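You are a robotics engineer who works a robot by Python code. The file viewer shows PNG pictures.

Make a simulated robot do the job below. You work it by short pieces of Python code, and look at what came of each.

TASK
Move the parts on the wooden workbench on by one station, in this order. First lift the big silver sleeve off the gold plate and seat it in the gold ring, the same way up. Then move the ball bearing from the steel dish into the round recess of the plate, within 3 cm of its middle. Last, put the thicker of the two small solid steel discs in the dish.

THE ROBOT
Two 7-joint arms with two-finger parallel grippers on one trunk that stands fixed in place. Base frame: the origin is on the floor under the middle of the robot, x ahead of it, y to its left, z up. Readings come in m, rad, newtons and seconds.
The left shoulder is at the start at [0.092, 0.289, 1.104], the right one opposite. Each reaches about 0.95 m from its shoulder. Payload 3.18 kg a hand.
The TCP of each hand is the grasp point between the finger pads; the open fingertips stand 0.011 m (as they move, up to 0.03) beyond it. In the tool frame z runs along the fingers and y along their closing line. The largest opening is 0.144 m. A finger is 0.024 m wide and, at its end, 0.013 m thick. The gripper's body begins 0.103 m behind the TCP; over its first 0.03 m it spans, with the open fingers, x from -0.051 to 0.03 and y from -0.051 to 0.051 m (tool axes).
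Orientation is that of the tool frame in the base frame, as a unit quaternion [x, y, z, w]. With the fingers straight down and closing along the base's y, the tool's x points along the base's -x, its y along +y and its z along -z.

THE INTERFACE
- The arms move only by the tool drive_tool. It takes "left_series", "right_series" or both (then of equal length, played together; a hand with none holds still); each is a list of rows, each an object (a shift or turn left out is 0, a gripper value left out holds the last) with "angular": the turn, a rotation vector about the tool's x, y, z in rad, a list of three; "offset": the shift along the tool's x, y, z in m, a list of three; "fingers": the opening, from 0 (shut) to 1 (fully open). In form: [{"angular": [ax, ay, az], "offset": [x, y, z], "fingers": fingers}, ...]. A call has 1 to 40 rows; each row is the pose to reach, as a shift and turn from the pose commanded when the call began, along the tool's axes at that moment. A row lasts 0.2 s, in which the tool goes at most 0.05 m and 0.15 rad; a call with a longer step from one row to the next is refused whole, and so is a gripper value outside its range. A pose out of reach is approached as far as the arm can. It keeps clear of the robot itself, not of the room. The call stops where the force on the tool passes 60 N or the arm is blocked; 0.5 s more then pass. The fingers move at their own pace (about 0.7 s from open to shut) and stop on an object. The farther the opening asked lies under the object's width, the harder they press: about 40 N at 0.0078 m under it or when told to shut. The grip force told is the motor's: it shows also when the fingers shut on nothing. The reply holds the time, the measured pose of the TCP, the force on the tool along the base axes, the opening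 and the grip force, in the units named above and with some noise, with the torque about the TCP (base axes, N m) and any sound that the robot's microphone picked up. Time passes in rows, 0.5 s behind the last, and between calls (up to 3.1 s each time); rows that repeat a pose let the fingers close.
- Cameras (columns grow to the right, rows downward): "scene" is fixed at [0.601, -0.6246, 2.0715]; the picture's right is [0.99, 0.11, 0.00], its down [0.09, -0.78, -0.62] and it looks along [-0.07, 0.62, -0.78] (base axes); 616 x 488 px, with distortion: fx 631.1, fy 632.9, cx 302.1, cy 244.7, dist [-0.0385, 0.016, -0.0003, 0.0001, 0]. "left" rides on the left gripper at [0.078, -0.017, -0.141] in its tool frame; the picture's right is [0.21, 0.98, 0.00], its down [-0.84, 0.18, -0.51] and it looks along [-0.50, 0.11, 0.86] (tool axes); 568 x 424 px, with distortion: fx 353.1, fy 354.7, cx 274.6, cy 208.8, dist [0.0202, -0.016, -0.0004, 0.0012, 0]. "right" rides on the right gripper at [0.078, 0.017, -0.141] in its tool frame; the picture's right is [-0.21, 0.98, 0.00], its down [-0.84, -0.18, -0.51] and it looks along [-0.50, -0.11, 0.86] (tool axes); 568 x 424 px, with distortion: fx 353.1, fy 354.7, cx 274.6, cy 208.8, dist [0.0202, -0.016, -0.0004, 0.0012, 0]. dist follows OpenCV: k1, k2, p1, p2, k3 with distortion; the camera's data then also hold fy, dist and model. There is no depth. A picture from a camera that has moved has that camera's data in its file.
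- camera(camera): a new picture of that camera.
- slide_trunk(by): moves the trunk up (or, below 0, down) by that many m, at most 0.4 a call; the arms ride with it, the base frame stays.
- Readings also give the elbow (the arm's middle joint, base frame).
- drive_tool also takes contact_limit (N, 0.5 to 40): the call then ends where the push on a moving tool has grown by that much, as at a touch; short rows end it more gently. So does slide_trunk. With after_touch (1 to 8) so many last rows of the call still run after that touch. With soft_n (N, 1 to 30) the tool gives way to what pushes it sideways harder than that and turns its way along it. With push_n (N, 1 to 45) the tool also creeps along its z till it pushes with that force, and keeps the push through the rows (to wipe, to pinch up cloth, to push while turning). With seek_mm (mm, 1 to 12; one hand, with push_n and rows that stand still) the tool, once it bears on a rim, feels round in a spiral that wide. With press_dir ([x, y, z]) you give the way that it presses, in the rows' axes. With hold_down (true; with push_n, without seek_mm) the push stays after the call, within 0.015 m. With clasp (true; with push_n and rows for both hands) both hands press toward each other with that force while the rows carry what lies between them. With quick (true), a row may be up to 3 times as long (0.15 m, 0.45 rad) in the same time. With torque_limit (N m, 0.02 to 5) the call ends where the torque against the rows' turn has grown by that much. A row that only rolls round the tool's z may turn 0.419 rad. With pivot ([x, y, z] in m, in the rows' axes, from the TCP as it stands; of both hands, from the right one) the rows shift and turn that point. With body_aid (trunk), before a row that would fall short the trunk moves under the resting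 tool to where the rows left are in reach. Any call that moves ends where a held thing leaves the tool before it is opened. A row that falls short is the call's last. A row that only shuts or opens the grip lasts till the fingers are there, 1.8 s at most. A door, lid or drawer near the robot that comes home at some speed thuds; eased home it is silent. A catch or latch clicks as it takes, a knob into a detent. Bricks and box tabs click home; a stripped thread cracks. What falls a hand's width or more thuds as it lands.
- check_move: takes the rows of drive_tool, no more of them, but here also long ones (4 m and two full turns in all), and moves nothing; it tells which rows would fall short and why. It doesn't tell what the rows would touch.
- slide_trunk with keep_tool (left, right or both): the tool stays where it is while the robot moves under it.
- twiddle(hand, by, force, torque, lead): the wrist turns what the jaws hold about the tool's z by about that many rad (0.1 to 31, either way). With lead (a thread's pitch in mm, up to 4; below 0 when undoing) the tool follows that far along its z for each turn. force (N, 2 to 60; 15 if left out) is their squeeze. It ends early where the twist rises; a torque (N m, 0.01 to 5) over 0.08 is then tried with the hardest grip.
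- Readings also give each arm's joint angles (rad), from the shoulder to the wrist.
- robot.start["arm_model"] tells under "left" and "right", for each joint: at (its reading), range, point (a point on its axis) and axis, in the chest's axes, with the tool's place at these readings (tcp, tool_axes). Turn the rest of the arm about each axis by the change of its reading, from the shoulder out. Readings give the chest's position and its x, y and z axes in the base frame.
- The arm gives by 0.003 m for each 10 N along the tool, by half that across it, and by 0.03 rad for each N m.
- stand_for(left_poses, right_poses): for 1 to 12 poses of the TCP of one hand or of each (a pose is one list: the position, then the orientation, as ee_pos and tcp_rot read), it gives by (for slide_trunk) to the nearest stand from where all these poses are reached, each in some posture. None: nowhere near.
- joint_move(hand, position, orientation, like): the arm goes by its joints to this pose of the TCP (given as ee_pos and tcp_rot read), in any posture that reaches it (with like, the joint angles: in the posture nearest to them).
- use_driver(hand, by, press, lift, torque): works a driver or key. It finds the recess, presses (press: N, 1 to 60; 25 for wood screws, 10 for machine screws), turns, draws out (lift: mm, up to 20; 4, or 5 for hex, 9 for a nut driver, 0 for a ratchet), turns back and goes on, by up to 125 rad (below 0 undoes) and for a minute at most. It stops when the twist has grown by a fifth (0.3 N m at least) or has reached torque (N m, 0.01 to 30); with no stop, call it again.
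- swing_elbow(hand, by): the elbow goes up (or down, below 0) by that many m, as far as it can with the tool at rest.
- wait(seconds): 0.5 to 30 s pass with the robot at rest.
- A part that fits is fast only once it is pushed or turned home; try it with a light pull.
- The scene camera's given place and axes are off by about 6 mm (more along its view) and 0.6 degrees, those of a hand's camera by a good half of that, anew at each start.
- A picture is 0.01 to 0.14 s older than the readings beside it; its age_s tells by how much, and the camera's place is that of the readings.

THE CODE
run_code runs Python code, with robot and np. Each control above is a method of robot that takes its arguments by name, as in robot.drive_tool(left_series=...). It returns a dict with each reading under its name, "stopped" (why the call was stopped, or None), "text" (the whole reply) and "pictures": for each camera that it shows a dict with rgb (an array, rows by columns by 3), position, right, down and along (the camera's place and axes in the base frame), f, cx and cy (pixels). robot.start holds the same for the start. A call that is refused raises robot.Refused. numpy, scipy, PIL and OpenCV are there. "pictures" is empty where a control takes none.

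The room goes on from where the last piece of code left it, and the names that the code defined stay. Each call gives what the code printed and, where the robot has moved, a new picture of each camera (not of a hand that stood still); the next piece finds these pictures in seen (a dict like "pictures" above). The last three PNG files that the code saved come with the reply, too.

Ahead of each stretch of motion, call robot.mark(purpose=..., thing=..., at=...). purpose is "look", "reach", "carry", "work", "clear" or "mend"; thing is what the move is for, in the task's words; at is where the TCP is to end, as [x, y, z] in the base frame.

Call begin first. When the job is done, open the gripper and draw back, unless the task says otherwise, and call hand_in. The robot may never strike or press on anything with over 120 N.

Request:
begin()

```text
The code runs in /workdir/runs/start0.
time: 0.0
left_ee_pos: [0.2201, 0.2619, 1.2821]
left_tcp_rot: [-0.001, 1.0, -0.002, 0.0]
left_wrist_force: [-0.3, 0.3, -0.5]
left_torque: [0.01, -0.02, 0.02]
left_grip_width: 0.1444
left_grasp_force: 0.1
left_joint angles: [2.96, 0.859, -1.452, 1.939, -1.628, 2.861, -2.946]
left_elbow: [0.185, 0.5432, 1.3462]
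right_ee_pos: [0.4186, -0.0065, 1.2147]
right_tcp_rot: [0.0, 1.0, 0.0, -0.001]
right_wrist_force: [1.0, 0.0, -0.1]
right_torque: [-0.01, -0.02, -0.03]
right_grip_width: 0.1436
right_grasp_force: 0.0
right_joint angles: [2.625, 0.175, -1.593, 1.466, -1.518, 2.203, -2.553]
right_elbow: [0.3321, -0.32, 1.3758]
trunk travel left (down, up): [-0.188, 0.182]
chest position: [0.0712, 0.0007, 1.1082]
chest axes: [[0.9795, 0.0, -0.2015], [0.0, 1.0, 0.0], [0.2015, 0.0, 0.9795]]
at 0 s; pictures: scene, right, left
```

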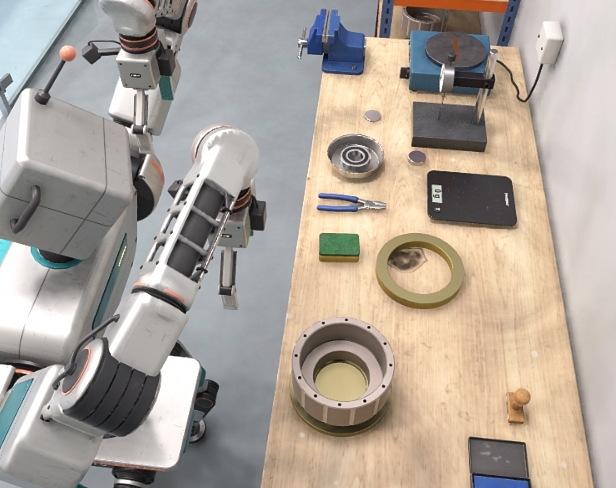

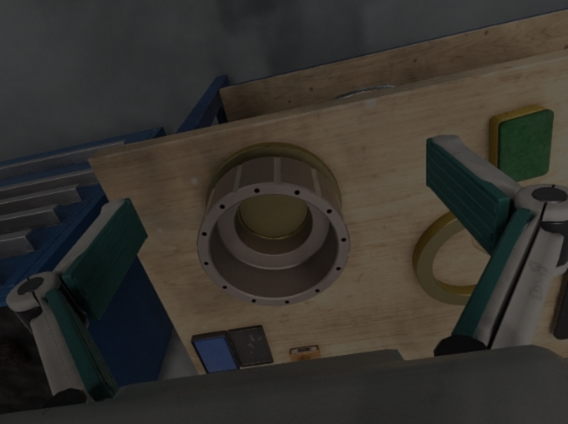

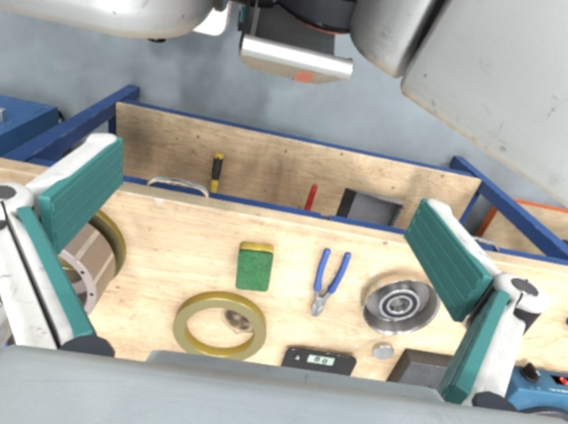

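```python
import cv2, json
from PIL import Image
s=robot.start
print(s.keys())
for k,p in s['pictures'].items():
    print(k,{a:(b if a!='rgb' else b.shape) for a,b in p.items()})
    Image.fromarray(p['rgb']).save(f'{k}0.png')
print(json.dumps(s['arm_model'],default=str)[:3500])
def crop(p,box,name,sc=4,gain=1):
    im=np.clip(p['rgb'].astype(float)*gain,0,255).astype(np.uint8)
    x0,y0,x1,y1=box
    c=cv2.resize(im[y0:y1,x0:x1],None,fx=sc,fy=sc,interpolation=cv2.INTER_CUBIC)
    Image.fromarray(c).save(name)
P0=s['pictures']
crop(P0['scene'],(270,210,490,450),'a.png',5)
crop(P0['scene'],(300,90,460,220),'b.png',7)
crop(P0['right'],(170,120,390,320),'c.png',5,2)
```

```text
dict_keys(['stopped', 'text', 'time', 'left_ee_pos', 'left_tcp_rot', 'left_wrist_force', 'left_torque', 'left_grip_width', 'left_grasp_force', 'left_joint angles', 'left_elbow', 'right_ee_pos', 'right_tcp_rot', 'right_wrist_force', 'right_torque', 'right_grip_width', 'right_grasp_force', 'right_joint angles', 'right_elbow', 'trunk travel left (down, up)', 'chest position', 'chest axes', 'pictures', 'arm_model'])
scene {'position': array([ 0.601 , -0.6246,  2.0715]), 'right': array([0.9935, 0.1134, 0.    ]), 'down': array([ 0.0887, -0.7772, -0.623 ]), 'along': array([-0.0707,  0.619 , -0.7822]), 'f': 631.1, 'cx': 302.1, 'cy': 244.7, 'fy': 632.9, 'dist': array([-0.0385,  0.016 , -0.0003,  0.0001,  0.    ]), 'model': 'radial', 'age_s': 0.029, 'rgb': (488, 616, 3)}
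right {'position': array([0.3394, 0.0111, 1.3557]), 'right': array([ 0.2089,  0.9779, -0.    ]), 'down': array([ 0.8436, -0.1802,  0.5059]), 'along': array([ 0.4947, -0.1057, -0.8626]), 'f': 353.1, 'cx': 274.6, 'cy': 208.8, 'fy': 354.7, 'dist': array([ 0.0202, -0.016 , -0.0004,  0.0012,  0.    ]), 'model': 'radial', 'age_s': 0.042, 'rgb': (424, 568, 3)}
left {'position': array([0.1427, 0.2466, 1.4235]), 'right': array([-0.2102,  0.9777, -0.0027]), 'down': array([0.8429, 0.1826, 0.5062]), 'along': array([ 0.4953,  0.104 , -0.8624]), 'f': 353.1, 'cx': 274.6, 'cy': 208.8, 'fy': 354.7, 'dist': array([ 0.0202, -0.016 , -0.0004,  0.0012,  0.    ]), 'model': 'radial', 'age_s': 0.032, 'rgb': (424, 568, 3)}
{"left": {"at": [2.96008, 0.85818, -1.45142, 1.93889, -1.62787, 2.86007, -2.94577], "range": [[-1.15192, 2.96706], [-0.40143, 2.56563], [-2.56563, 2.56563], [0.03491, 2.51327], [-2.86234, 2.86234], [-2.86234, 2.86234], [-3.00197, 3.00197]], "point": [[0.02, 0.2156, 0.0], [0.02, 0.2886, 0.0], [0.0329, 0.3712, 0.0702], [0.0636, 0.5437, 0.2579], [0.0645, 0.4641, 0.3366], [0.0588, 0.2635, 0.4458], [0.0698, 0.2633, 0.392]], "axis": [[0.0, -1.0, 0.0], [-0.9836, 0.0, 0.1806], [-0.1181, -0.7566, -0.6431], [0.9928, -0.0779, -0.0907], [0.0252, 0.8779, -0.4781], [0.0646, 0.8514, 0.5206], [-0.2009, 0.0038, 0.9796]], "slides": [false, false, false, false, false, false, false], "tcp": [0.1092, 0.2625, 0.2], "tool_axes": [[-0.9796, -0.0008, -0.2009], [0.0, 1.0, -0.0038], [0.2009, -0.0038, -0.9796]]}, "right": {"at": [2.62445, 0.17453, -1.59383, 1.4659, -1.51756, 2.20208, -2.55254], "range": [[-1.15192, 2.96706], [-0.40143, 2.56563], [-2.56563, 2.56563], [0.03491, 2.51327], [-2.86234, 2.86234], [-2.86234, 2.86234], [-3.00197, 3.00197]], "point": [[0.02, -0.2156, 0.0], [0.02, -0.2886, 0.0], [0.0732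, -0.3075, 0.0935], [0.2006, -0.321, 0.3159], [0.2322, -0.2263, 0.3667], [0.2679, -0.0068, 0.4189], [0.2789, -0.0068, 0.365]], "axis": [[0.0, -1.0, 0.0], [0.8692, 0.0, -0.4944], [0.4869, -0.1737, 0.856], [-0.867, 0.0227, 0.4978], [0.1563, 0.9609, 0.2284], [-0.3709, 0.7202, -0.5863], [0.2004, 0.0001, -0.9797]], "slides": [false, false, false, false, false, false, false], "tcp": [0.3182, -0.0067, 0.1729], "tool_axes": [[-0.9797, 0.0002, -0.2004], [0.0002, 1.0, 0.0002], [0.2004, 0.0001, -0.9797]]}}
at 0 s; pictures: a.png, b.png, c.png
```

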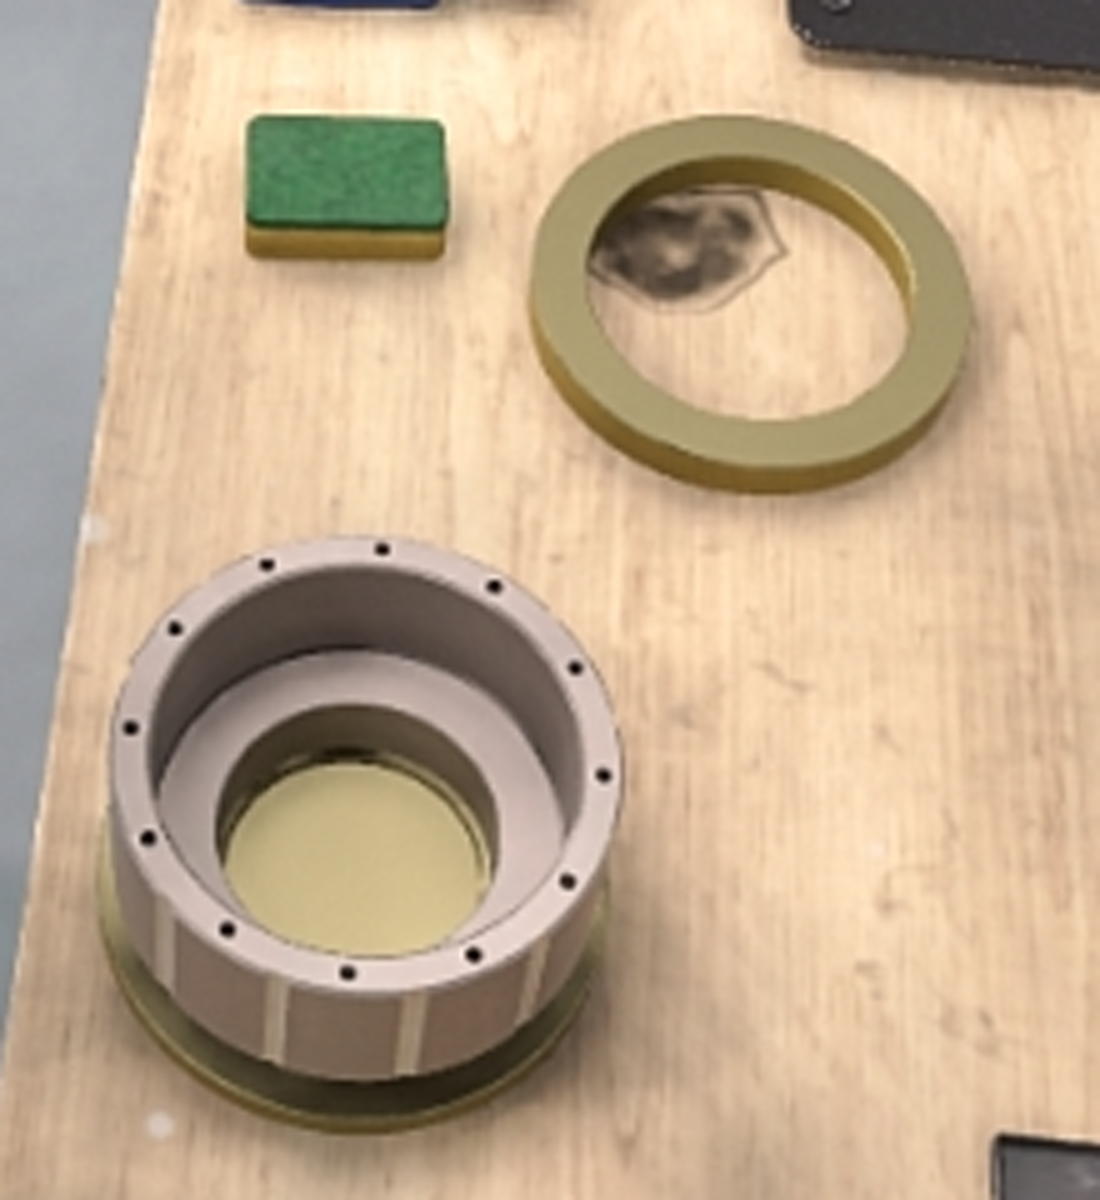

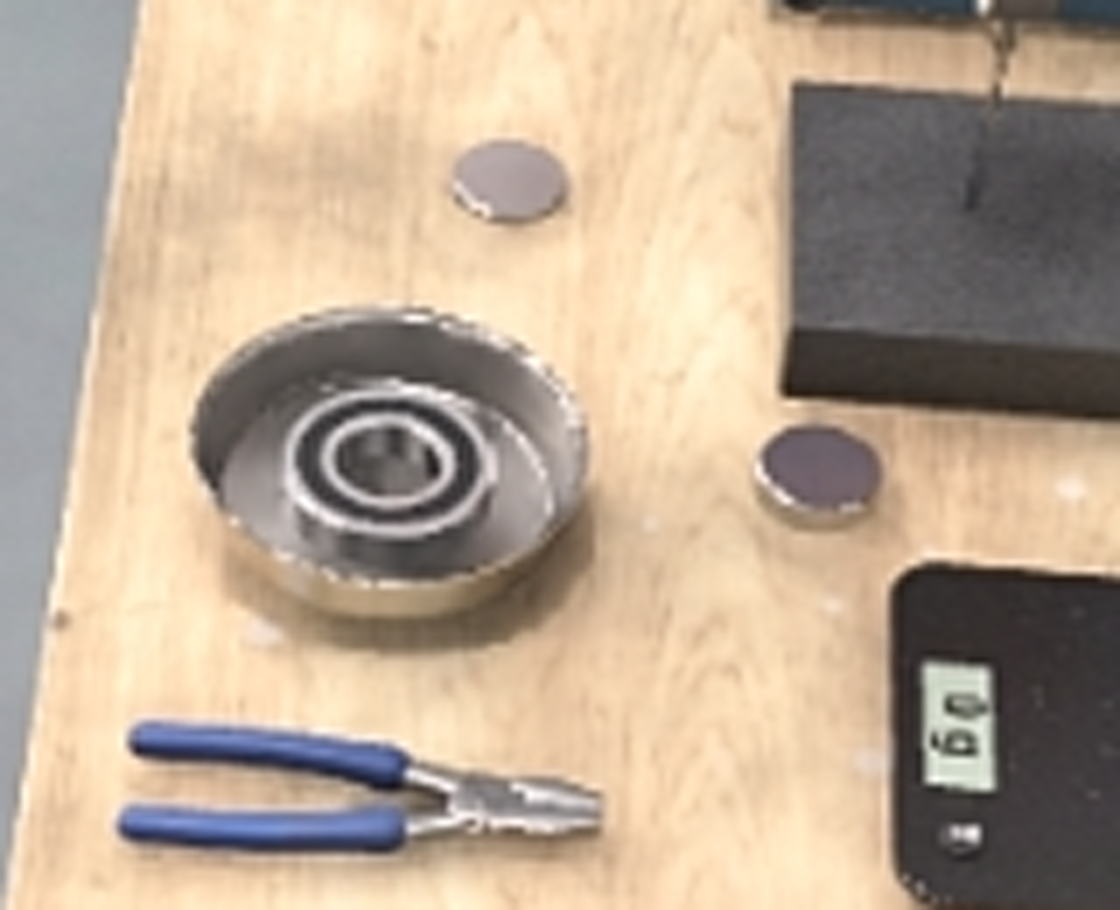

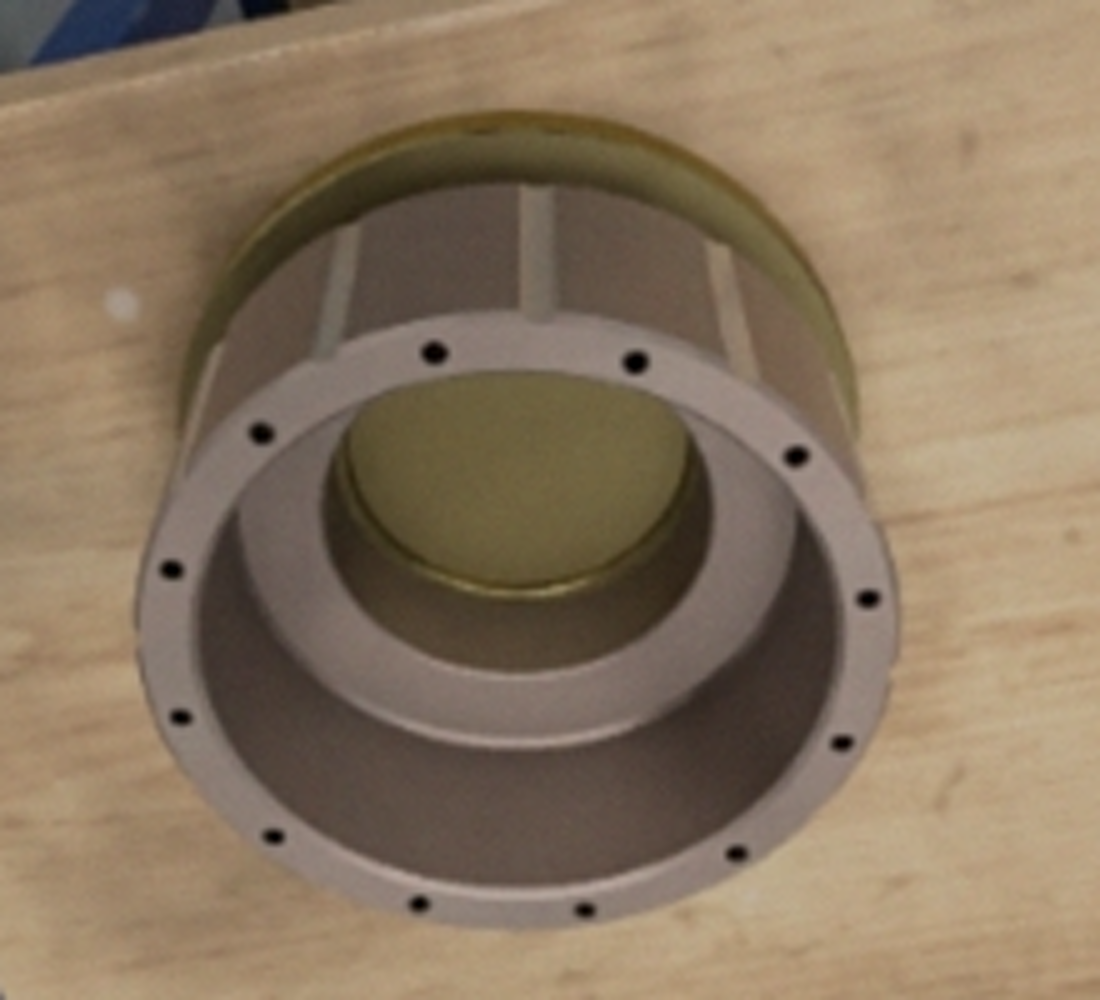

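```python
from scipy.spatial.transform import Rotation as Rot
from scipy.optimize import least_squares
def Kmat(p): return np.array([[p['f'],0,p['cx']],[0,p['fy'],p['cy']],[0,0,1.]])
def Rm(p):
    M=np.array([p['right'],p['down'],p['along']]); u,_,vt=np.linalg.svd(M); return u@vt
def ray(p,uv):
    uv=np.array(uv,float).reshape(-1,1,2)
    n=cv2.undistortPoints(uv,Kmat(p),np.array(p['dist'],float)).reshape(-1,2)
    d=np.c_[n,np.ones(len(n))]@Rm(p)
    return d/np.linalg.norm(d,axis=1,keepdims=True)
def proj(p,X):
    X=np.array(X,float).reshape(-1,3)
    c=(X-p['position'])@Rm(p).T
    return cv2.projectPoints(c,np.zeros(3),np.zeros(3),Kmat(p),np.array(p['dist'],float))[0].reshape(-1,2)
def onz(p,uv,z):
    d=ray(p,uv); t=(z-p['position'][2])/d[:,2]
    return p['position']+d*t[:,None]
def tri(obs):
    A=np.zeros((3,3));b=np.zeros(3)
    for p,uv in obs:
        d=ray(p,uv)[0];M=np.eye(3)-np.outer(d,d);A+=M;b+=M@p['position']
    X=np.linalg.solve(A,b)
    return X,[np.round(proj(p,X)[0]-uv,1) for p,uv in obs]
def unc(pts,box,sc): return (np.array(pts,float)+.5)/sc-.5+np.array(box[:2])
np.set_printoptions(precision=4,suppress=True)
crop(P0['left'],(20,180,290,380),'a.png',4)
crop(P0['left'],(270,220,470,400),'b.png',6)
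crop(P0['right'],(380,80,568,330),'c.png',4,2)
```

```text
at 0 s; pictures: a.png, b.png, c.png
```

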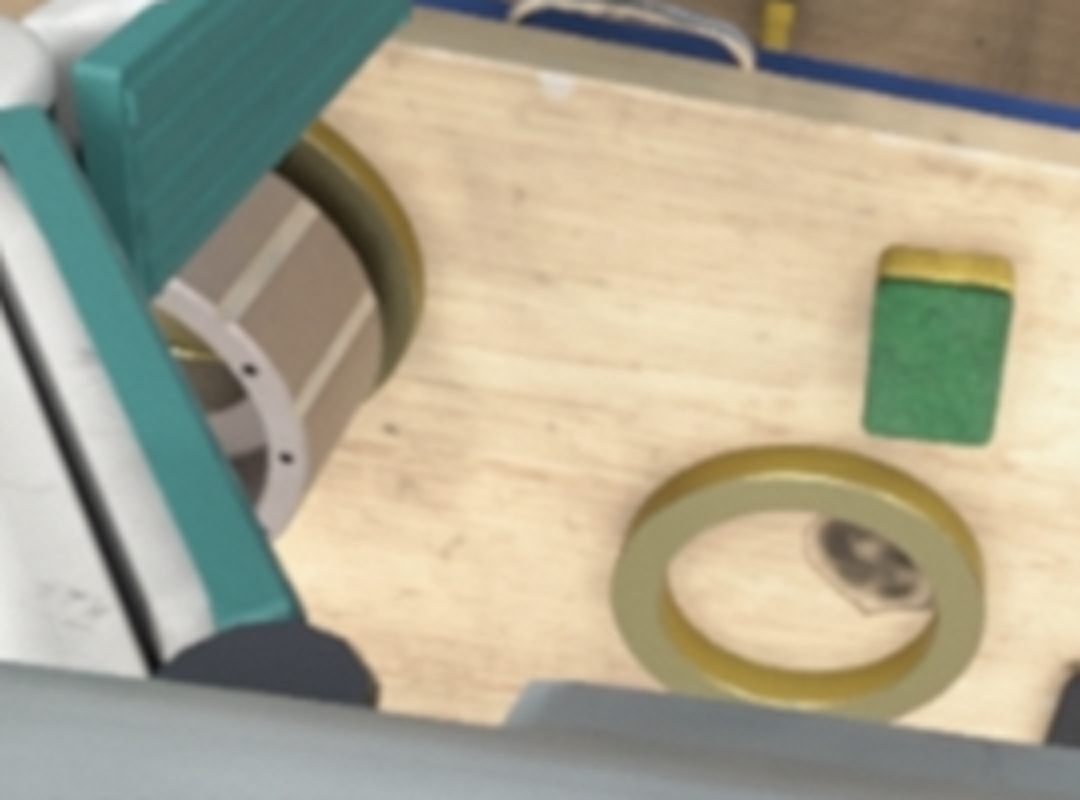

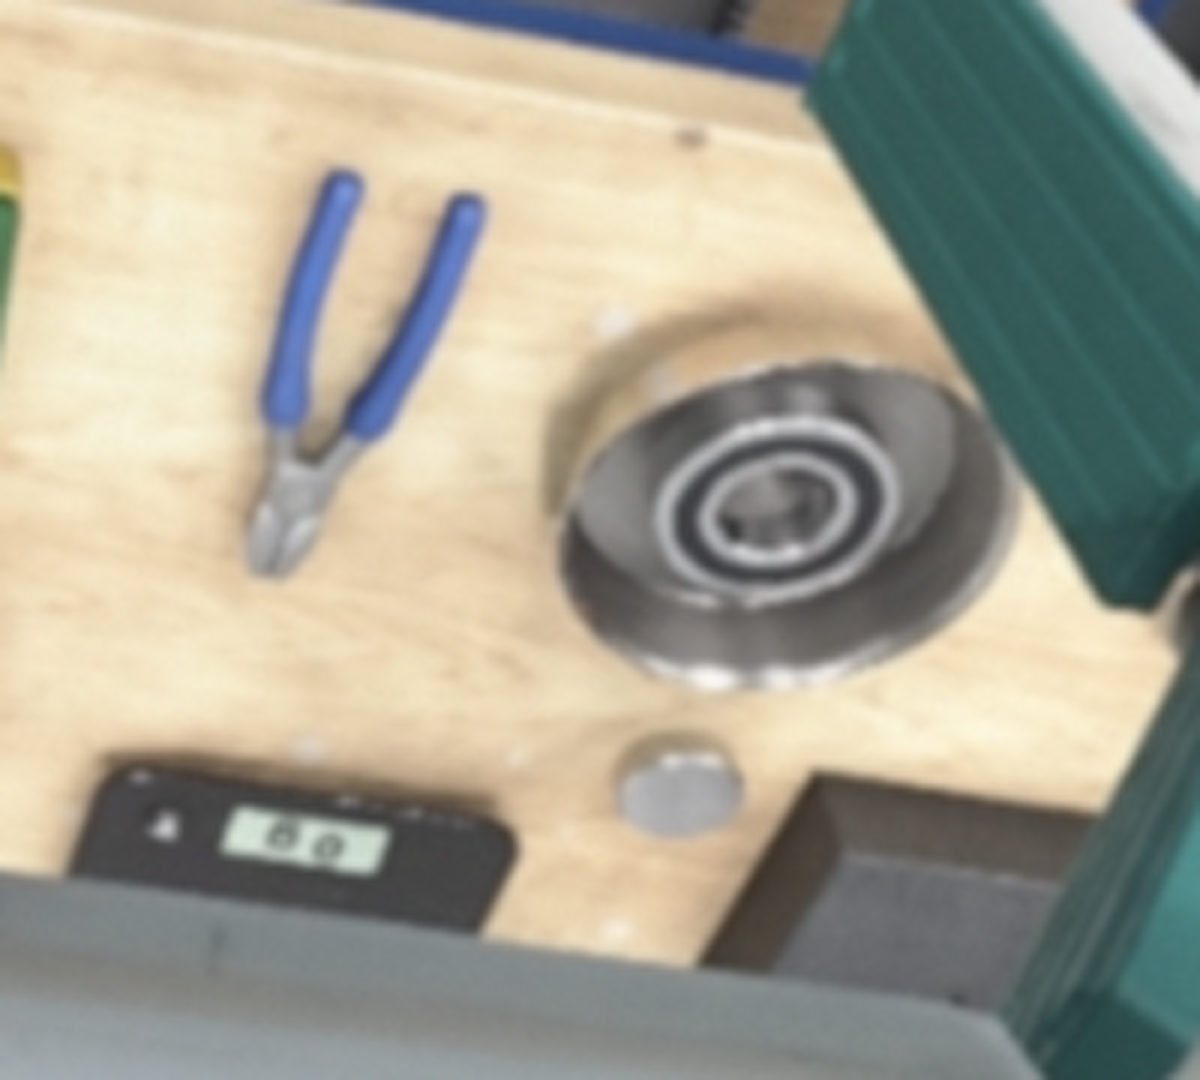

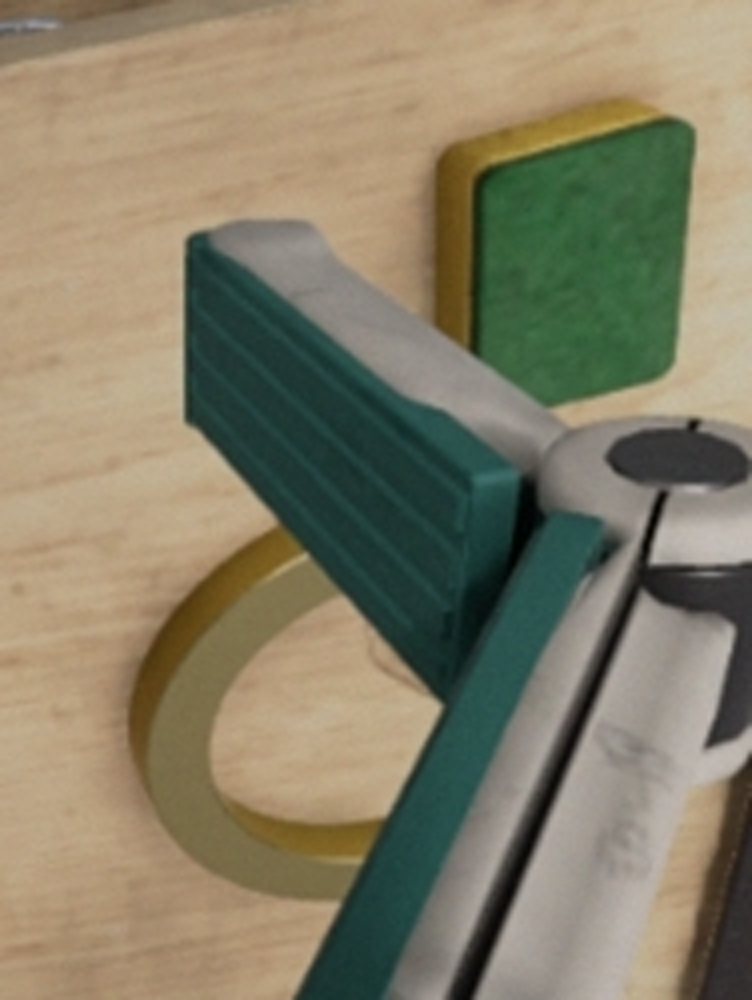

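```python
S,L,R=P0['scene'],P0['left'],P0['right']
sa=lambda *u:unc(u,(270,210),5); sb=lambda *u:unc(u,(300,90),7); rc=lambda *u:unc(u,(170,120),5)
la=lambda *u:unc(u,(20,180),4); lb=lambda *u:unc(u,(270,220),6); rd=lambda *u:unc(u,(380,80),4)
pts={'A':[(S,sa(160,1125)),(R,rc(121,303))],
'B':[(S,sa(93,527)),(L,la(556,85))],
'C':[(S,sb(262,635)),(L,lb(615,320))],
'D':[(S,sb(62,620)),(L,lb(690,137))],
'E':[(S,sb(1070,490)),(L,lb(615,928))],
'bear':[(S,sb(389,463)),(L,lb(777,507))],
'disc':[(S,sb(820,466)),(L,lb(680,797))],
'sp1':[(S,sa(248,222)),(L,la(878,280)),(R,rd(476,172))],
'sp2':[(S,sa(250,118)),(L,la(1012,293)),(R,rd(690,120))],
'sp3':[(S,sa(443,123)),(L,la(990,443)),(R,rd(672,374))],
}
for k,v in pts.items(): print(k,*tri(v))
hs=[sa(*u) for u in [(382,549),(494,586),(575,667),(603,775),(568,881),(473,955),(347,972),(227,929),(148,838),(131,728),(175,628),(267,565)]]
hr=[rc(*u) for u in [(434,353),(636,362),(796,456),(868,598),(842,743),(737,853),(585,910),(419,904),(273,836),(180,717),(171,569),(261,433)]]
for k in range(12):
    r=[tri([(S,hs[i]),(R,hr[(i+k)%12])]) for i in range(12)]
    X=np.array([a[0] for a in r]); print(k,X.mean(0),X[:,2].std(),np.abs([a[1] for a in r]).mean(), np.linalg.norm(X-X.mean(0),axis=1).mean())
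```

```text
A [ 0.5429 -0.1534  0.8787] [array([-1.7,  0.9]), array([1.8, 1.8])]
B [0.4832 0.1119 0.884 ] [array([-1.3,  1. ]), array([1. , 1.8])]
C [0.5587 0.5348 0.8833] [array([-0.7,  1.3]), array([1.3, 1.6])]
D [0.4833 0.532  0.8846] [array([-0.9,  1.5]), array([1.6, 2. ])]
E [0.8624 0.6462 0.8829] [array([-0.6,  1.9]), array([1.5, 1.9])]
bear [0.6004 0.5994 0.9133] [array([-0.6,  1.6]), array([1.7, 1.9])]
disc [0.7643 0.633  0.8969] [array([-0.7,  1.9]), array([1.7, 2. ])]
sp1 [0.5353 0.2655 0.9096] [array([-1.7,  2. ]), array([0.9, 0.4]), array([2.8, 2.7])]
sp2 [0.5305 0.3272 0.9104] [array([-1.5,  2. ]), array([1.3, 1.1]), array([1.9, 1.9])]
sp3 [0.6222 0.3362 0.9093] [array([-1.5,  1.7]), array([1.5, 0.8]), array([0.8, 2.2])]
0 [ 0.6128 -0.0369  0.991 ] 0.09296001465833205 17.360416666666666 0.12265663232553918
1 [ 0.6135 -0.039   0.9924] 0.06526910520182978 12.466666666666669 0.11267770133335642
2 [ 0.6125 -0.0422  0.9941] 0.03389721314956001 6.247916666666666 0.10066351641190953
3 [ 0.6101 -0.0458  0.9956] 0.0009667212845555184 1.7520833333333332 0.0901860101987469
4 [ 0.607  -0.0486  0.9966] 0.03216498234451297 6.70625 0.08662826489399506
5 [ 0.604  -0.0501  0.9968] 0.06334748252821387 12.450000000000001 0.09214475880954955
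6 [ 0.6019 -0.0498  0.9961] 0.09095700780950293 17.889583333333334 0.10250221163189709
7 [ 0.6012 -0.0477  0.9947] 0.11305954991171763 21.81041666666667 0.11312919353784016
8 [ 0.6022 -0.0445  0.993 ] 0.1276698024936223 24.16875 0.12192103217487772
9 [ 0.6046 -0.0409  0.9914] 0.13313201506552305 25.375 0.12567698117183998
10 [ 0.6077 -0.038   0.9904] 0.12870888705384445 23.84166666666667 0.12991112362111404
11 [ 0.6107 -0.0365  0.9902] 0.11480705737466679 21.84583333333333 0.12757023383957233
at 0 s; pictures: none, as the robot has not moved
```

```python
def dark_centroid(p,uv,r=3):
    g=p['rgb'].astype(float).mean(2)
    u,v=uv
    for _ in range(3):
        x0,y0=int(round(u)),int(round(v))
        ys,xs=np.mgrid[y0-r:y0+r+1,x0-r:x0+r+1]
        w=g[y0-r:y0+r+1,x0-r:x0+r+1]
        t=(np.percentile(w,70)*0.7+w.min()*0.3)
        ww=np.clip(t-w,0,None)*(((xs-u)**2+(ys-v)**2)<=(r+.2)**2)
        u,v=(ww*xs).sum()/ww.sum(),(ww*ys).sum()/ww.sum()
    return np.array([u,v])
hs=[dark_centroid(S,h,2) for h in hs]; hr=[dark_centroid(R,h,3) for h in hr]
for i in range(12): pts[f'h{i}']=[(S,hs[i]),(R,hr[(i+3)%12])]
S['cam']='scene';L['cam']='left';R['cam']='right'
CAL={k:np.zeros(6) for k in ['scene','left','right']}
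def corr(p,c=None):
    c=CAL[p['cam']] if c is None else c
    M=Rm(p); q=dict(p)
    q['position']=p['position']+c[:3]@M
    M2=Rot.from_rotvec(c[3:]).as_matrix()@M
    q['right'],q['down'],q['along']=M2
    return q
SIG={'scene':np.r_[.004,.004,.006,[.006]*3],'left':np.r_[.002,.002,.003,[.0035]*3],'right':np.r_[.002,.002,.003,[.0035]*3]}
names=list(pts)
def res(x):
    cal={k:x[6*i:6*i+6] for i,k in enumerate(CAL)}
    r=[cal[k]/SIG[k] for k in cal]
    X=x[19:].reshape(-1,3)
    cc={id(p):corr(p,cal[p['cam']]) for p in (S,L,R)}
    for n,Xi in zip(names,X):
        sg=.15 if n[0]=='h' else (1 if n[:2]=='sp' else .35)
        for p,uv in pts[n]: r.append((proj(cc[id(p)],Xi)[0]-uv)/sg)
        if n in 'ABCDE': r.append([(Xi[2]-x[18])/.0003])
    H=X[[i for i,n in enumerate(names) if n[0]=='h']]
    r.append((H[:,2]-H[:,2].mean())/.0002)
    return np.concatenate(r)
x0=np.r_[np.zeros(18),.88,np.concatenate([tri(pts[n])[0] for n in names])]
o=least_squares(res,x0,x_scale=.001)
for i,k in enumerate(CAL): CAL[k]=o.x[6*i:6*i+6]
print(o.cost,CAL,o.x[18]); 
cov=np.linalg.inv(o.jac.T@o.jac); print(np.sqrt(np.diag(cov))[18:25])
XP=dict(zip(names,o.x[19:].reshape(-1,3)))
for n in names: print(n,XP[n])
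H=np.array([XP[f'h{i}'] for i in range(12)]);print(H.mean(0),np.linalg.norm(H-H.mean(0),axis=1))
```

```text
5.423203453737693 {'scene': array([-0.0005,  0.0022,  0.0018,  0.0033,  0.0015, -0.0015]), 'left': array([ 0.0006, -0.0003,  0.0003, -0.    , -0.0017,  0.0011]), 'right': array([-0.0002,  0.0008, -0.001 ,  0.0046,  0.0008, -0.0009])} 0.8777310014807995
[0.0039 0.0024 0.0021 0.0039 0.0023 0.002  0.0039]
A [ 0.5433 -0.1574  0.8777]
B [0.4833 0.1104 0.8778]
C [0.5581 0.5349 0.8777]
D [0.4829 0.5327 0.8777]
E [0.8616 0.646  0.8777]
bear [0.5996 0.5993 0.9082]
disc [0.7635 0.6327 0.8919]
sp1 [0.5367 0.265  0.905 ]
sp2 [0.5319 0.3271 0.9066]
sp3 [0.6231 0.3358 0.9071]
h0 [0.6102 0.0405 0.9956]
h1 [0.6551 0.0284 0.9956]
h2 [ 0.688  -0.0046  0.9955]
h3 [ 0.7001 -0.0495  0.9956]
h4 [ 0.6882 -0.0945  0.9955]
h5 [ 0.6553 -0.1274  0.9956]
h6 [ 0.6102 -0.1395  0.9956]
h7 [ 0.5653 -0.1274  0.9956]
h8 [ 0.5324 -0.0945  0.9957]
h9 [ 0.5203 -0.0495  0.9955]
h10 [ 0.5324 -0.0045  0.9956]
h11 [0.5653 0.0284 0.9956]
[ 0.6102 -0.0495  0.9956] [0.09   0.0899 0.0898 0.0899 0.09   0.0899 0.09   0.09   0.0899 0.0899
 0.0899 0.09  ]
at 0 s; pictures: none, as the robot has not moved
```

```python
Sc,Lc,Rc=corr(S),corr(L),corr(R)
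def circ(c,n=360,a=None):
    a=np.linspace(0,2*np.pi,n,endpoint=False) if a is None else a
    return np.c_[c[0]+c[3]*np.cos(a),c[1]+c[3]*np.sin(a),np.full(len(a),c[2])]
def cres(c,p,uv):
    uv=np.array(uv).reshape(-1,2)
    X=onz(p,uv,c[2]); a=np.arctan2(X[:,1]-c[1],X[:,0]-c[0])
    q=proj(p,circ(c,a=a)); t=proj(p,circ(c,a=a+1e-3))-q; t/=np.linalg.norm(t,axis=1,keepdims=True)
    d=uv-q; return d[:,0]*t[:,1]-d[:,1]*t[:,0]
def fitc(obs,c0,fix=()):
    c0=np.array(c0,float); fr=[i for i in range(4) if i not in fix]
    def f(x):
        c=c0.copy();c[fr]=x
        return np.concatenate([cres(c,p,uv) for p,uv in obs])
    o=least_squares(f,c0[fr],x_scale=.001,loss='soft_l1',f_scale=.4); c=c0.copy();c[fr]=o.x
    return c,round(float(np.sqrt(np.mean(o.fun**2))),2)
m=lambda f,l:[f(*u) for u in l]
C={}
def F(n,obs,c0,fix=()):
    C[n],e=fitc(obs,c0,fix);print(n,C[n],e)
F('top_o',[(Sc,m(sa,[(370,534),(624,770),(110,760),(350,995)])),(Rc,m(rc,[(500,311),(899,620),(137,620),(520,930)]))],[.61,-.05,.9956,.097],(2,))
F('top_i',[(Sc,m(sa,[(370,567),(585,760),(148,760),(360,956)])),(Rc,m(rc,[(520,370),(838,630),(196,620),(520,888)]))],[.61,-.05,.9956,.08],(2,))
F('step_o',[(Sc,m(sa,[(360,649),(160,795),(563,822),(225,695),(500,705)])),(Rc,m(rc,[(520,747),(238,520),(798,520),(310,665),(700,690)]))],[.61,-.05,.94,.08])
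F('step_i',[(Sc,m(sa,[(355,703),(217,830),(497,835)])),(Rc,m(rc,[(520,674),(322,510),(713,510)]))],[.61,-.05,.94,.06])
F('bore_bot',[(Sc,m(sa,[(350,748),(490,860)])),(Rc,m(rc,[(520,598),(340,480),(695,490)]))],[.6102,-.0495,.9,.06],(0,1))
F('body_bot',[(Sc,m(sa,[(360,1080),(200,1020),(520,1020)])),(Rc,m(rc,[(500,183),(300,255),(700,232),(800,330)])),(Lc,m(la,[(280,172),(350,250),(383,340)]))],[.6102,-.0495,.93,.097],(0,1))
F('plate_bot',[(Sc,m(sa,[(355,1134),(180,1068),(530,1065)])),(Rc,m(rc,[(520,108),(300,195),(740,190)])),(Lc,m(la,[(330,125),(400,200),(424,280)]))],[.61,-.05,.8777,.11],(2,))
F('plate_top',[(Sc,m(sa,[(355,1117),(97,880),(612,900)])),(Rc,m(rc,[(520,129),(180,420),(859,420)])),(Lc,m(la,[(310,140),(385,220),(412,300)]))],[.61,-.05,.89,.11])
F('ring_o',[(Sc,m(sa,[(740,114),(532,280),(972,310),(760,467)])),(Lc,m(la,[(800,476),(612,590),(985,600)])),(Rc,m(rd,[(147,750),(340,898),(200,640)]))],[.75,.25,.9,.1])
F('ring_i',[(Sc,m(sa,[(740,156),(586,280),(916,295),(760,421)])),(Lc,m(la,[(800,509),(660,595),(938,605),(800,703)])),(Rc,m(rd,[(208,750),(340,860),(270,640)]))],[.75,.25,.9,.07])
c=C['ring_o'].copy();c[2]=.88
F('ring_ob',[(Sc,m(sa,[(760,493),(600,425)])),(Lc,m(la,[(800,445)])),(Rc,m(rd,[(129,720),(200,585)]))],c,(0,1,3))
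c=C['ring_i'].copy();c[2]=.88
F('ring_ib',[(Sc,m(sa,[(740,184)])),(Lc,m(la,[(800,673)])),(Rc,m(rd,[(330,824)]))],c,(0,1,3))
def overlay(p,cs,box,name,sc=5,gain=1,ptsl=None):
    im=np.clip(p['rgb'].astype(float)*gain,0,255).astype(np.uint8)
    x0,y0,x1,y1=box
    c=cv2.resize(im[y0:y1,x0:x1],None,fx=sc,fy=sc,interpolation=cv2.INTER_CUBIC)
    cols=[(255,0,0),(0,255,0),(0,0,255),(255,0,255),(0,255,255),(255,255,0)]
    for i,ci in enumerate(cs):
        q=(proj(p,circ(ci,90))-[x0,y0]+.5)*sc-.5
        for u in q:
            if np.all(np.abs(u)<1e4): cv2.circle(c,(int(round(u[0])),int(round(u[1]))),1,cols[i%6],-1)
    if ptsl is not None:
        for u in (np.array(ptsl)-[x0,y0]+.5)*sc-.5: cv2.circle(c,(int(round(u[0])),int(round(u[1]))),2,(255,128,0),-1)
    Image.fromarray(c).save(name)
overlay(Sc,C.values(),(270,210,490,450),'a.png',5)
overlay(Rc,C.values(),(170,120,390,320),'c.png',5,2)
overlay(Lc,C.values(),(20,180,290,380),'b.png',4)
```

```text
top_o [ 0.6095 -0.0493  0.9956  0.0971] 0.53
top_i [ 0.6091 -0.0495  0.9956  0.0819] 0.59
step_o [ 0.6115 -0.0497  0.9332  0.0801] 0.2
step_i [ 0.6097 -0.0494  0.9312  0.0558] 0.2
bore_bot [ 0.6102 -0.0495  0.89    0.0569] 0.23
body_bot [ 0.6102 -0.0495  0.9096  0.0945] 0.49
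plate_bot [ 0.6094 -0.0491  0.8777  0.103 ] 0.89
plate_top [ 0.6103 -0.0491  0.893   0.1035] 0.25
ring_o [0.7698 0.2608 0.8999 0.1004] 0.33
ring_i [0.7699 0.2605 0.8995 0.0754] 0.28
ring_ob [0.7698 0.2608 0.8789 0.1004] 0.63
ring_ib [0.7699 0.2605 0.8784 0.0754] 0.17
at 0 s; pictures: a.png, c.png, b.png
```

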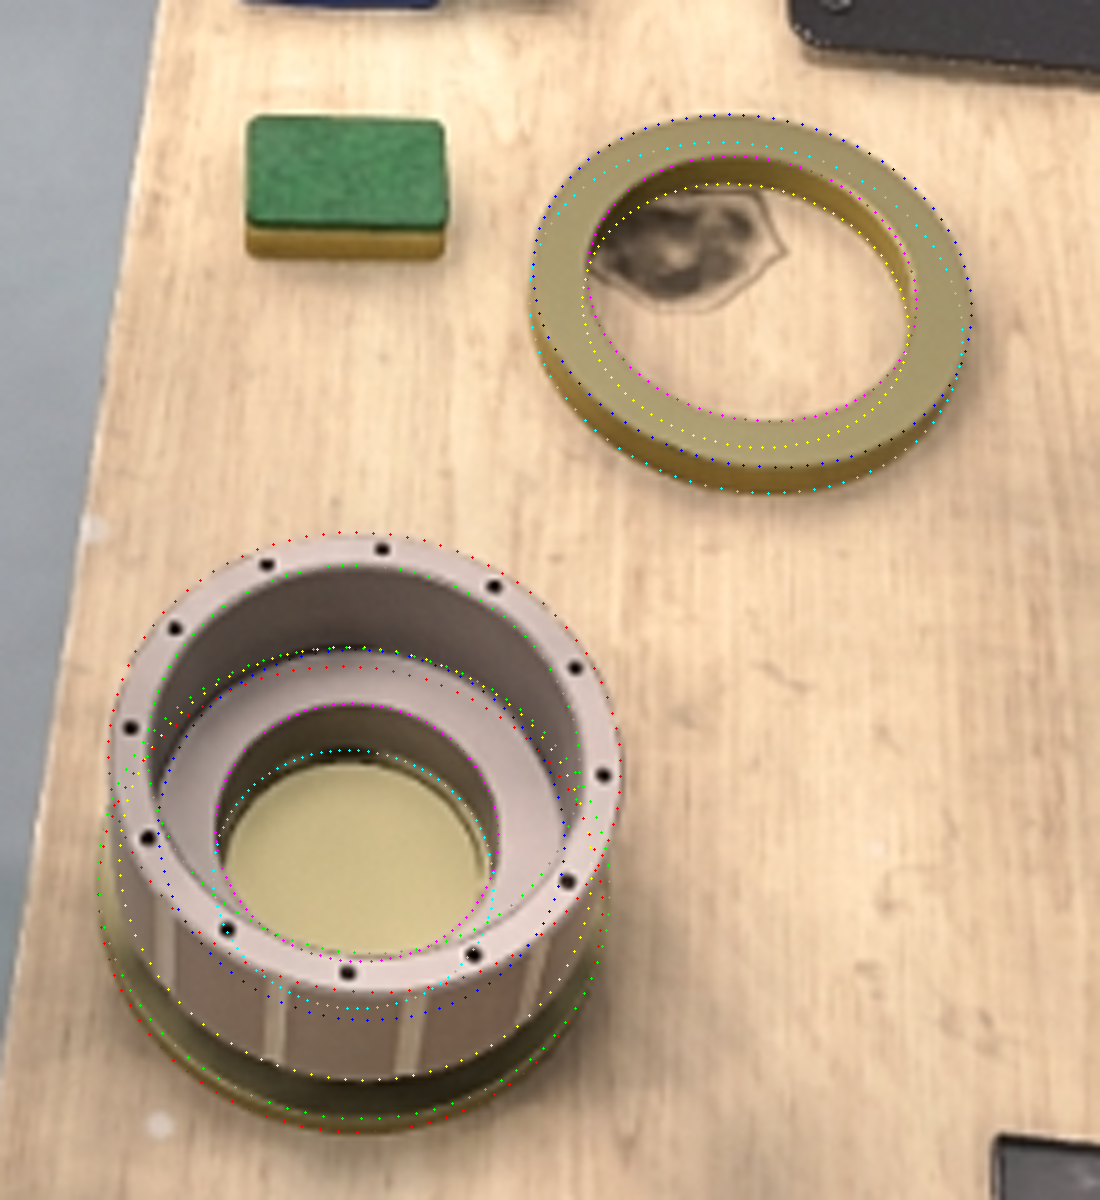

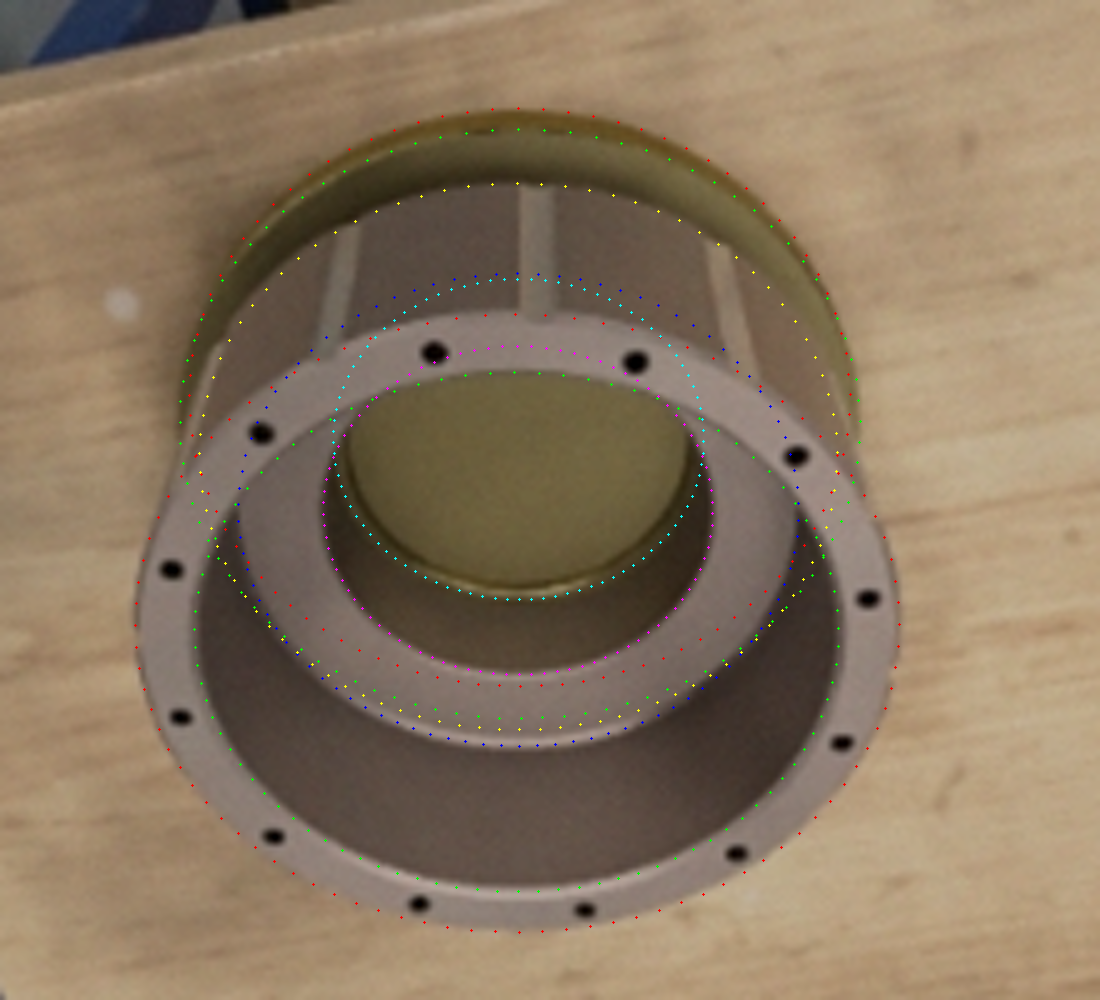

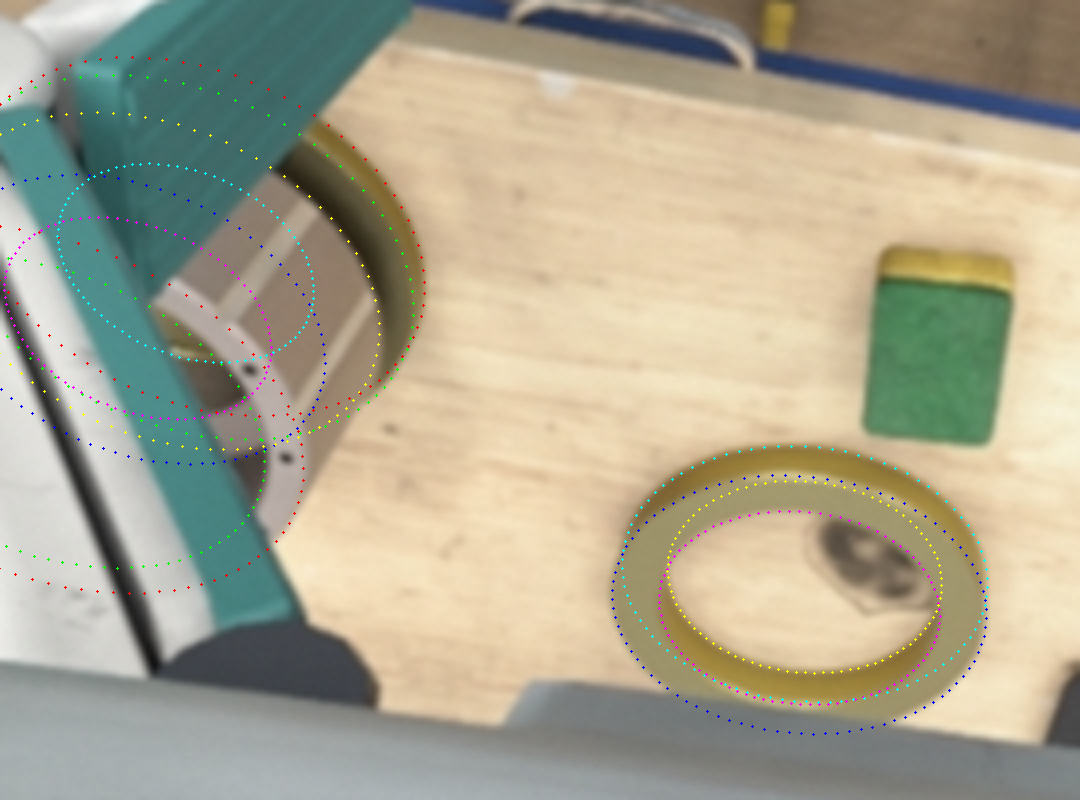

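```python
R0=Rot.from_quat([0,1,0,0])
def ori(yaw,tilt=0,roll=0):
    # yaw about base z; tilt>0 points fingers away from the robot (about the closing axis)
    return Rot.from_euler('z',yaw,degrees=True)*Rot.from_euler('y',-tilt,degrees=True)*Rot.from_euler('x',roll,degrees=True)*R0
def pose(p,yaw,tilt=0): return [float(v) for v in list(p)+list(ori(yaw,tilt).as_quat())]
SL=np.array([.6102,-.0495]);RG=np.array([.7699,.2606])
def wall(c,ang,z): a=np.radians(ang); return [c[0]+.0895*np.cos(a),c[1]+.0895*np.sin(a),z]
def sf(**k):
    try:
        r=robot.stand_for(**k); return r['text']
    except robot.Refused as e: return 'REF '+str(e)
for yaw in [0,-20,-40,-60,-90]:
    rp=[pose(wall(c,yaw-90,z),yaw) for c,z in [(SL,.965),(SL,1.02),(RG,1.02),(RG,.95)]]
    lp=[pose(wall(c,yaw+90,z),yaw) for c,z in [(SL,.965),(SL,1.02),(RG,1.02),(RG,.95)]]
    print(yaw,'R',sf(right_poses=rp));print('   L',sf(left_poses=lp));print('   both',sf(left_poses=lp,right_poses=rp))
for yaw in [30,60,90]:
    lp=[pose(wall(c,yaw+90,z),yaw) for c,z in [(SL,.965),(SL,1.02),(RG,1.02),(RG,.95)]]
    print(yaw,'L',sf(left_poses=lp))
print('disc',sf(left_poses=[pose([.7635,.633,.905],0)]))
print('bear',sf(left_poses=[pose([.6,.6,.91],0),pose([.61,-.05,.91],0)]))
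```

```text
0 R by: None
   L by: None
   both by: None
-20 R by: None
   L by: None
   both by: None
-40 R by: None
   L by: None
   both by: None
-60 R by: None
   L by: None
   both by: None
-90 R by: None
   L by: None
   both by: None
30 L by: 0.0
60 L by: 0.0
90 L by: 0.0
disc by: None
bear by: 0.0
at 0 s; pictures: scene
```

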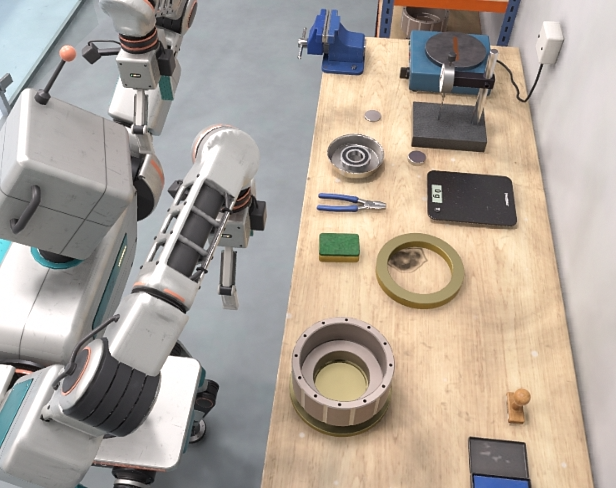

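```python
from scipy.spatial.transform import Slerp
from scipy.interpolate import PchipInterpolator
CMD={h:(np.array(s[h+'_ee_pos'],float),Rot.from_quat(s[h+'_tcp_rot'])) for h in ('left','right')}
FING={'left':1.,'right':1.}
def path(h,wps,v=.035,w=.11,n=None,blend=.04,start=None):
    """wps: list of (pos, Rot|None, fingers|None); rounded corners, eased ends -> list of (pos,Rot,f)"""
    p0,r0=CMD[h] if start is None else start[:2]
    Ps=[p0];Rs=[r0];Fs=[FING[h] if start is None else start[2]]
    for p,r,f in wps:
        Ps.append(np.array(p,float));Rs.append(Rs[-1] if r is None else r);Fs.append(Fs[-1] if f is None else f)
    d=[max(np.linalg.norm(Ps[i+1]-Ps[i])/v,(Rs[i].inv()*Rs[i+1]).magnitude()/w,1e-3) for i in range(len(wps))]
    T=np.r_[0,np.cumsum(d)];Ps=np.array(Ps);sl=Slerp(T,Rot.concatenate(Rs))
    if n is None: n=int(np.ceil(T[-1]))+2
    k=np.arange(n)+.5; sp=np.minimum(1,np.minimum(k,n-k)/2.); ts=np.cumsum(sp)/sp.sum()*T[-1]
    out=[]
    for t in ts:
        t=min(t,T[-1]); b=min(blend/v,t,T[-1]-t); tt=np.clip(t+np.linspace(-b,b,11),0,T[-1])
        out.append((np.array([np.interp(tt,T,Ps[:,j]).mean() for j in range(3)]),sl(tt).mean(),float(np.interp(t,T,Fs))))
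    return out
def rows(h,pl):
    p0,r0=CMD[h]
    return [{'offset':[float(x) for x in r0.inv().apply(p-p0)],'angular':[float(x) for x in (r0.inv()*r).as_rotvec()],'fingers':float(np.clip(f,0,1))} for p,r,f in pl]
def chk(**k):
    try: return robot.check_move(**{h+'_series':rows(h,pl) for h,pl in k.items()})['text']
    except robot.Refused as e: return 'REF '+str(e)
AM=s['arm_model']
def fk(h,q,rd=s):
    a=AM[h];Rt=np.eye(3);t=np.zeros(3);J=[]
    for i in range(7):
        pt=np.array(a['point'][i]);ax=np.array(a['axis'][i]);ax/=np.linalg.norm(ax)
        J.append(Rt@pt+t)
        Ri=Rot.from_rotvec(ax*(q[i]-a['at'][i])).as_matrix()
        t=t+Rt@(pt-Ri@pt);Rt=Rt@Ri
    Cx=np.array(rd['chest axes']).T;cp=np.array(rd['chest position'])
    return Cx@(Rt@np.array(a['tcp'])+t)+cp,Cx@Rt@np.array(a['tool_axes']).T,np.array(J)@Cx.T+cp
print(fk('left',s['left_joint angles']));print(fk('right',s['right_joint angles']))
for ang,yaw in [(150,60),(180,90),(180,-90),(150,-120),(210,-60),(120,30)]:
    g=np.array(wall(SL,ang,.96));g2=np.array(wall(RG,ang,.945))
    up=np.array([0,0,1.])
    pl=path('left',[(g+up*.11,ori(yaw),.4)],v=.04,w=.14)
    pl+=[(g,ori(yaw),.4),(g+up*.06,ori(yaw),0),((g+g2)/2+up*.07,ori(yaw),0),(g2+up*.06,ori(yaw),0),(g2,ori(yaw),0),(g2+up*.09,ori(yaw),0)]
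    pr=path('right',[([.36,-.27,1.22],None,None)]);pr+=[pr[-1]]*(len(pl)-len(pr))
    print(ang,yaw,len(pl),chk(left=pl,right=pr))
```

```text
(array([0.2184, 0.2634, 1.282 ]), array([[-1.    , -0.0017, -0.0018],
       [-0.0017,  1.    , -0.0041],
       [ 0.0018, -0.0041, -1.    ]]), array([[0.0908, 0.2163, 1.1042],
       [0.0908, 0.2893, 1.1042],
       [0.1176, 0.372 , 1.1703],
       [0.1854, 0.5446, 1.3478],
       [0.2023, 0.4651, 1.4247],
       [0.2189, 0.2645, 1.5329],
       [0.2187, 0.2643, 1.478 ]]))
(array([ 0.4175, -0.0061,  1.2139]), array([[-1.    , -0.0001, -0.0007],
       [-0.0001,  1.    ,  0.0004],
       [ 0.0007,  0.0004, -1.    ]]), array([[ 0.0908, -0.2149,  1.1042],
       [ 0.0908, -0.2879,  1.1042],
       [ 0.1617, -0.3069,  1.1851],
       [ 0.3312, -0.3205,  1.3773],
       [ 0.3723, -0.2258,  1.4208],
       [ 0.4177, -0.0063,  1.465 ],
       [ 0.4176, -0.0063,  1.41  ]]))
150 60 20 every row is in reach
180 90 21 left hand would fall short: row 5, 6, 7, 8, 9, 10, 11, 12, 13, 14, 15, 16, 17, 18, 19 (row 5: the arm would meet the robot's body; short by 0.039 m and 0.122 rad; another posture of the arm reaches the last pose; with body_aid the robot looks for a place from which the rows are in reach)
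180 -90 21 left hand would fall short: row 6, 7, 8, 9, 10, 11, 12, 13, 14, 15, 16, 17, 18, 19, 20, 21 (row 6: joint 7 at its end (1 is at the shoulder); short by 0.011 m and 0.035 rad; another posture of the arm reaches the last pose; with body_aid the robot looks for a place from which the rows are in reach)
150 -120 23 left hand would fall short: row 5, 6, 7, 8, 9, 10, 11, 12, 13, 14, 15, 16, 17, 18, 19, 20, 21, 22, 23 (row 5: joint 7 at its end (1 is at the shoulder); short by 0.031 m and 0.157 rad; another posture of the arm reaches the last pose; with body_aid the robot looks for a place from which the rows are in reach)
210 -60 21 left hand would fall short: row 10, 11, 12, 13, 14, 15, 16, 17, 18, 19, 20, 21 (row 10: joint 7 at its end (1 is at the shoulder); short by 0.04 m and 0.105 rad; another posture of the arm reaches the last pose; with body_aid the robot looks for a place from which the rows are in reach)
120 30 20 every row is in reach
at 0 s; pictures: scene
```

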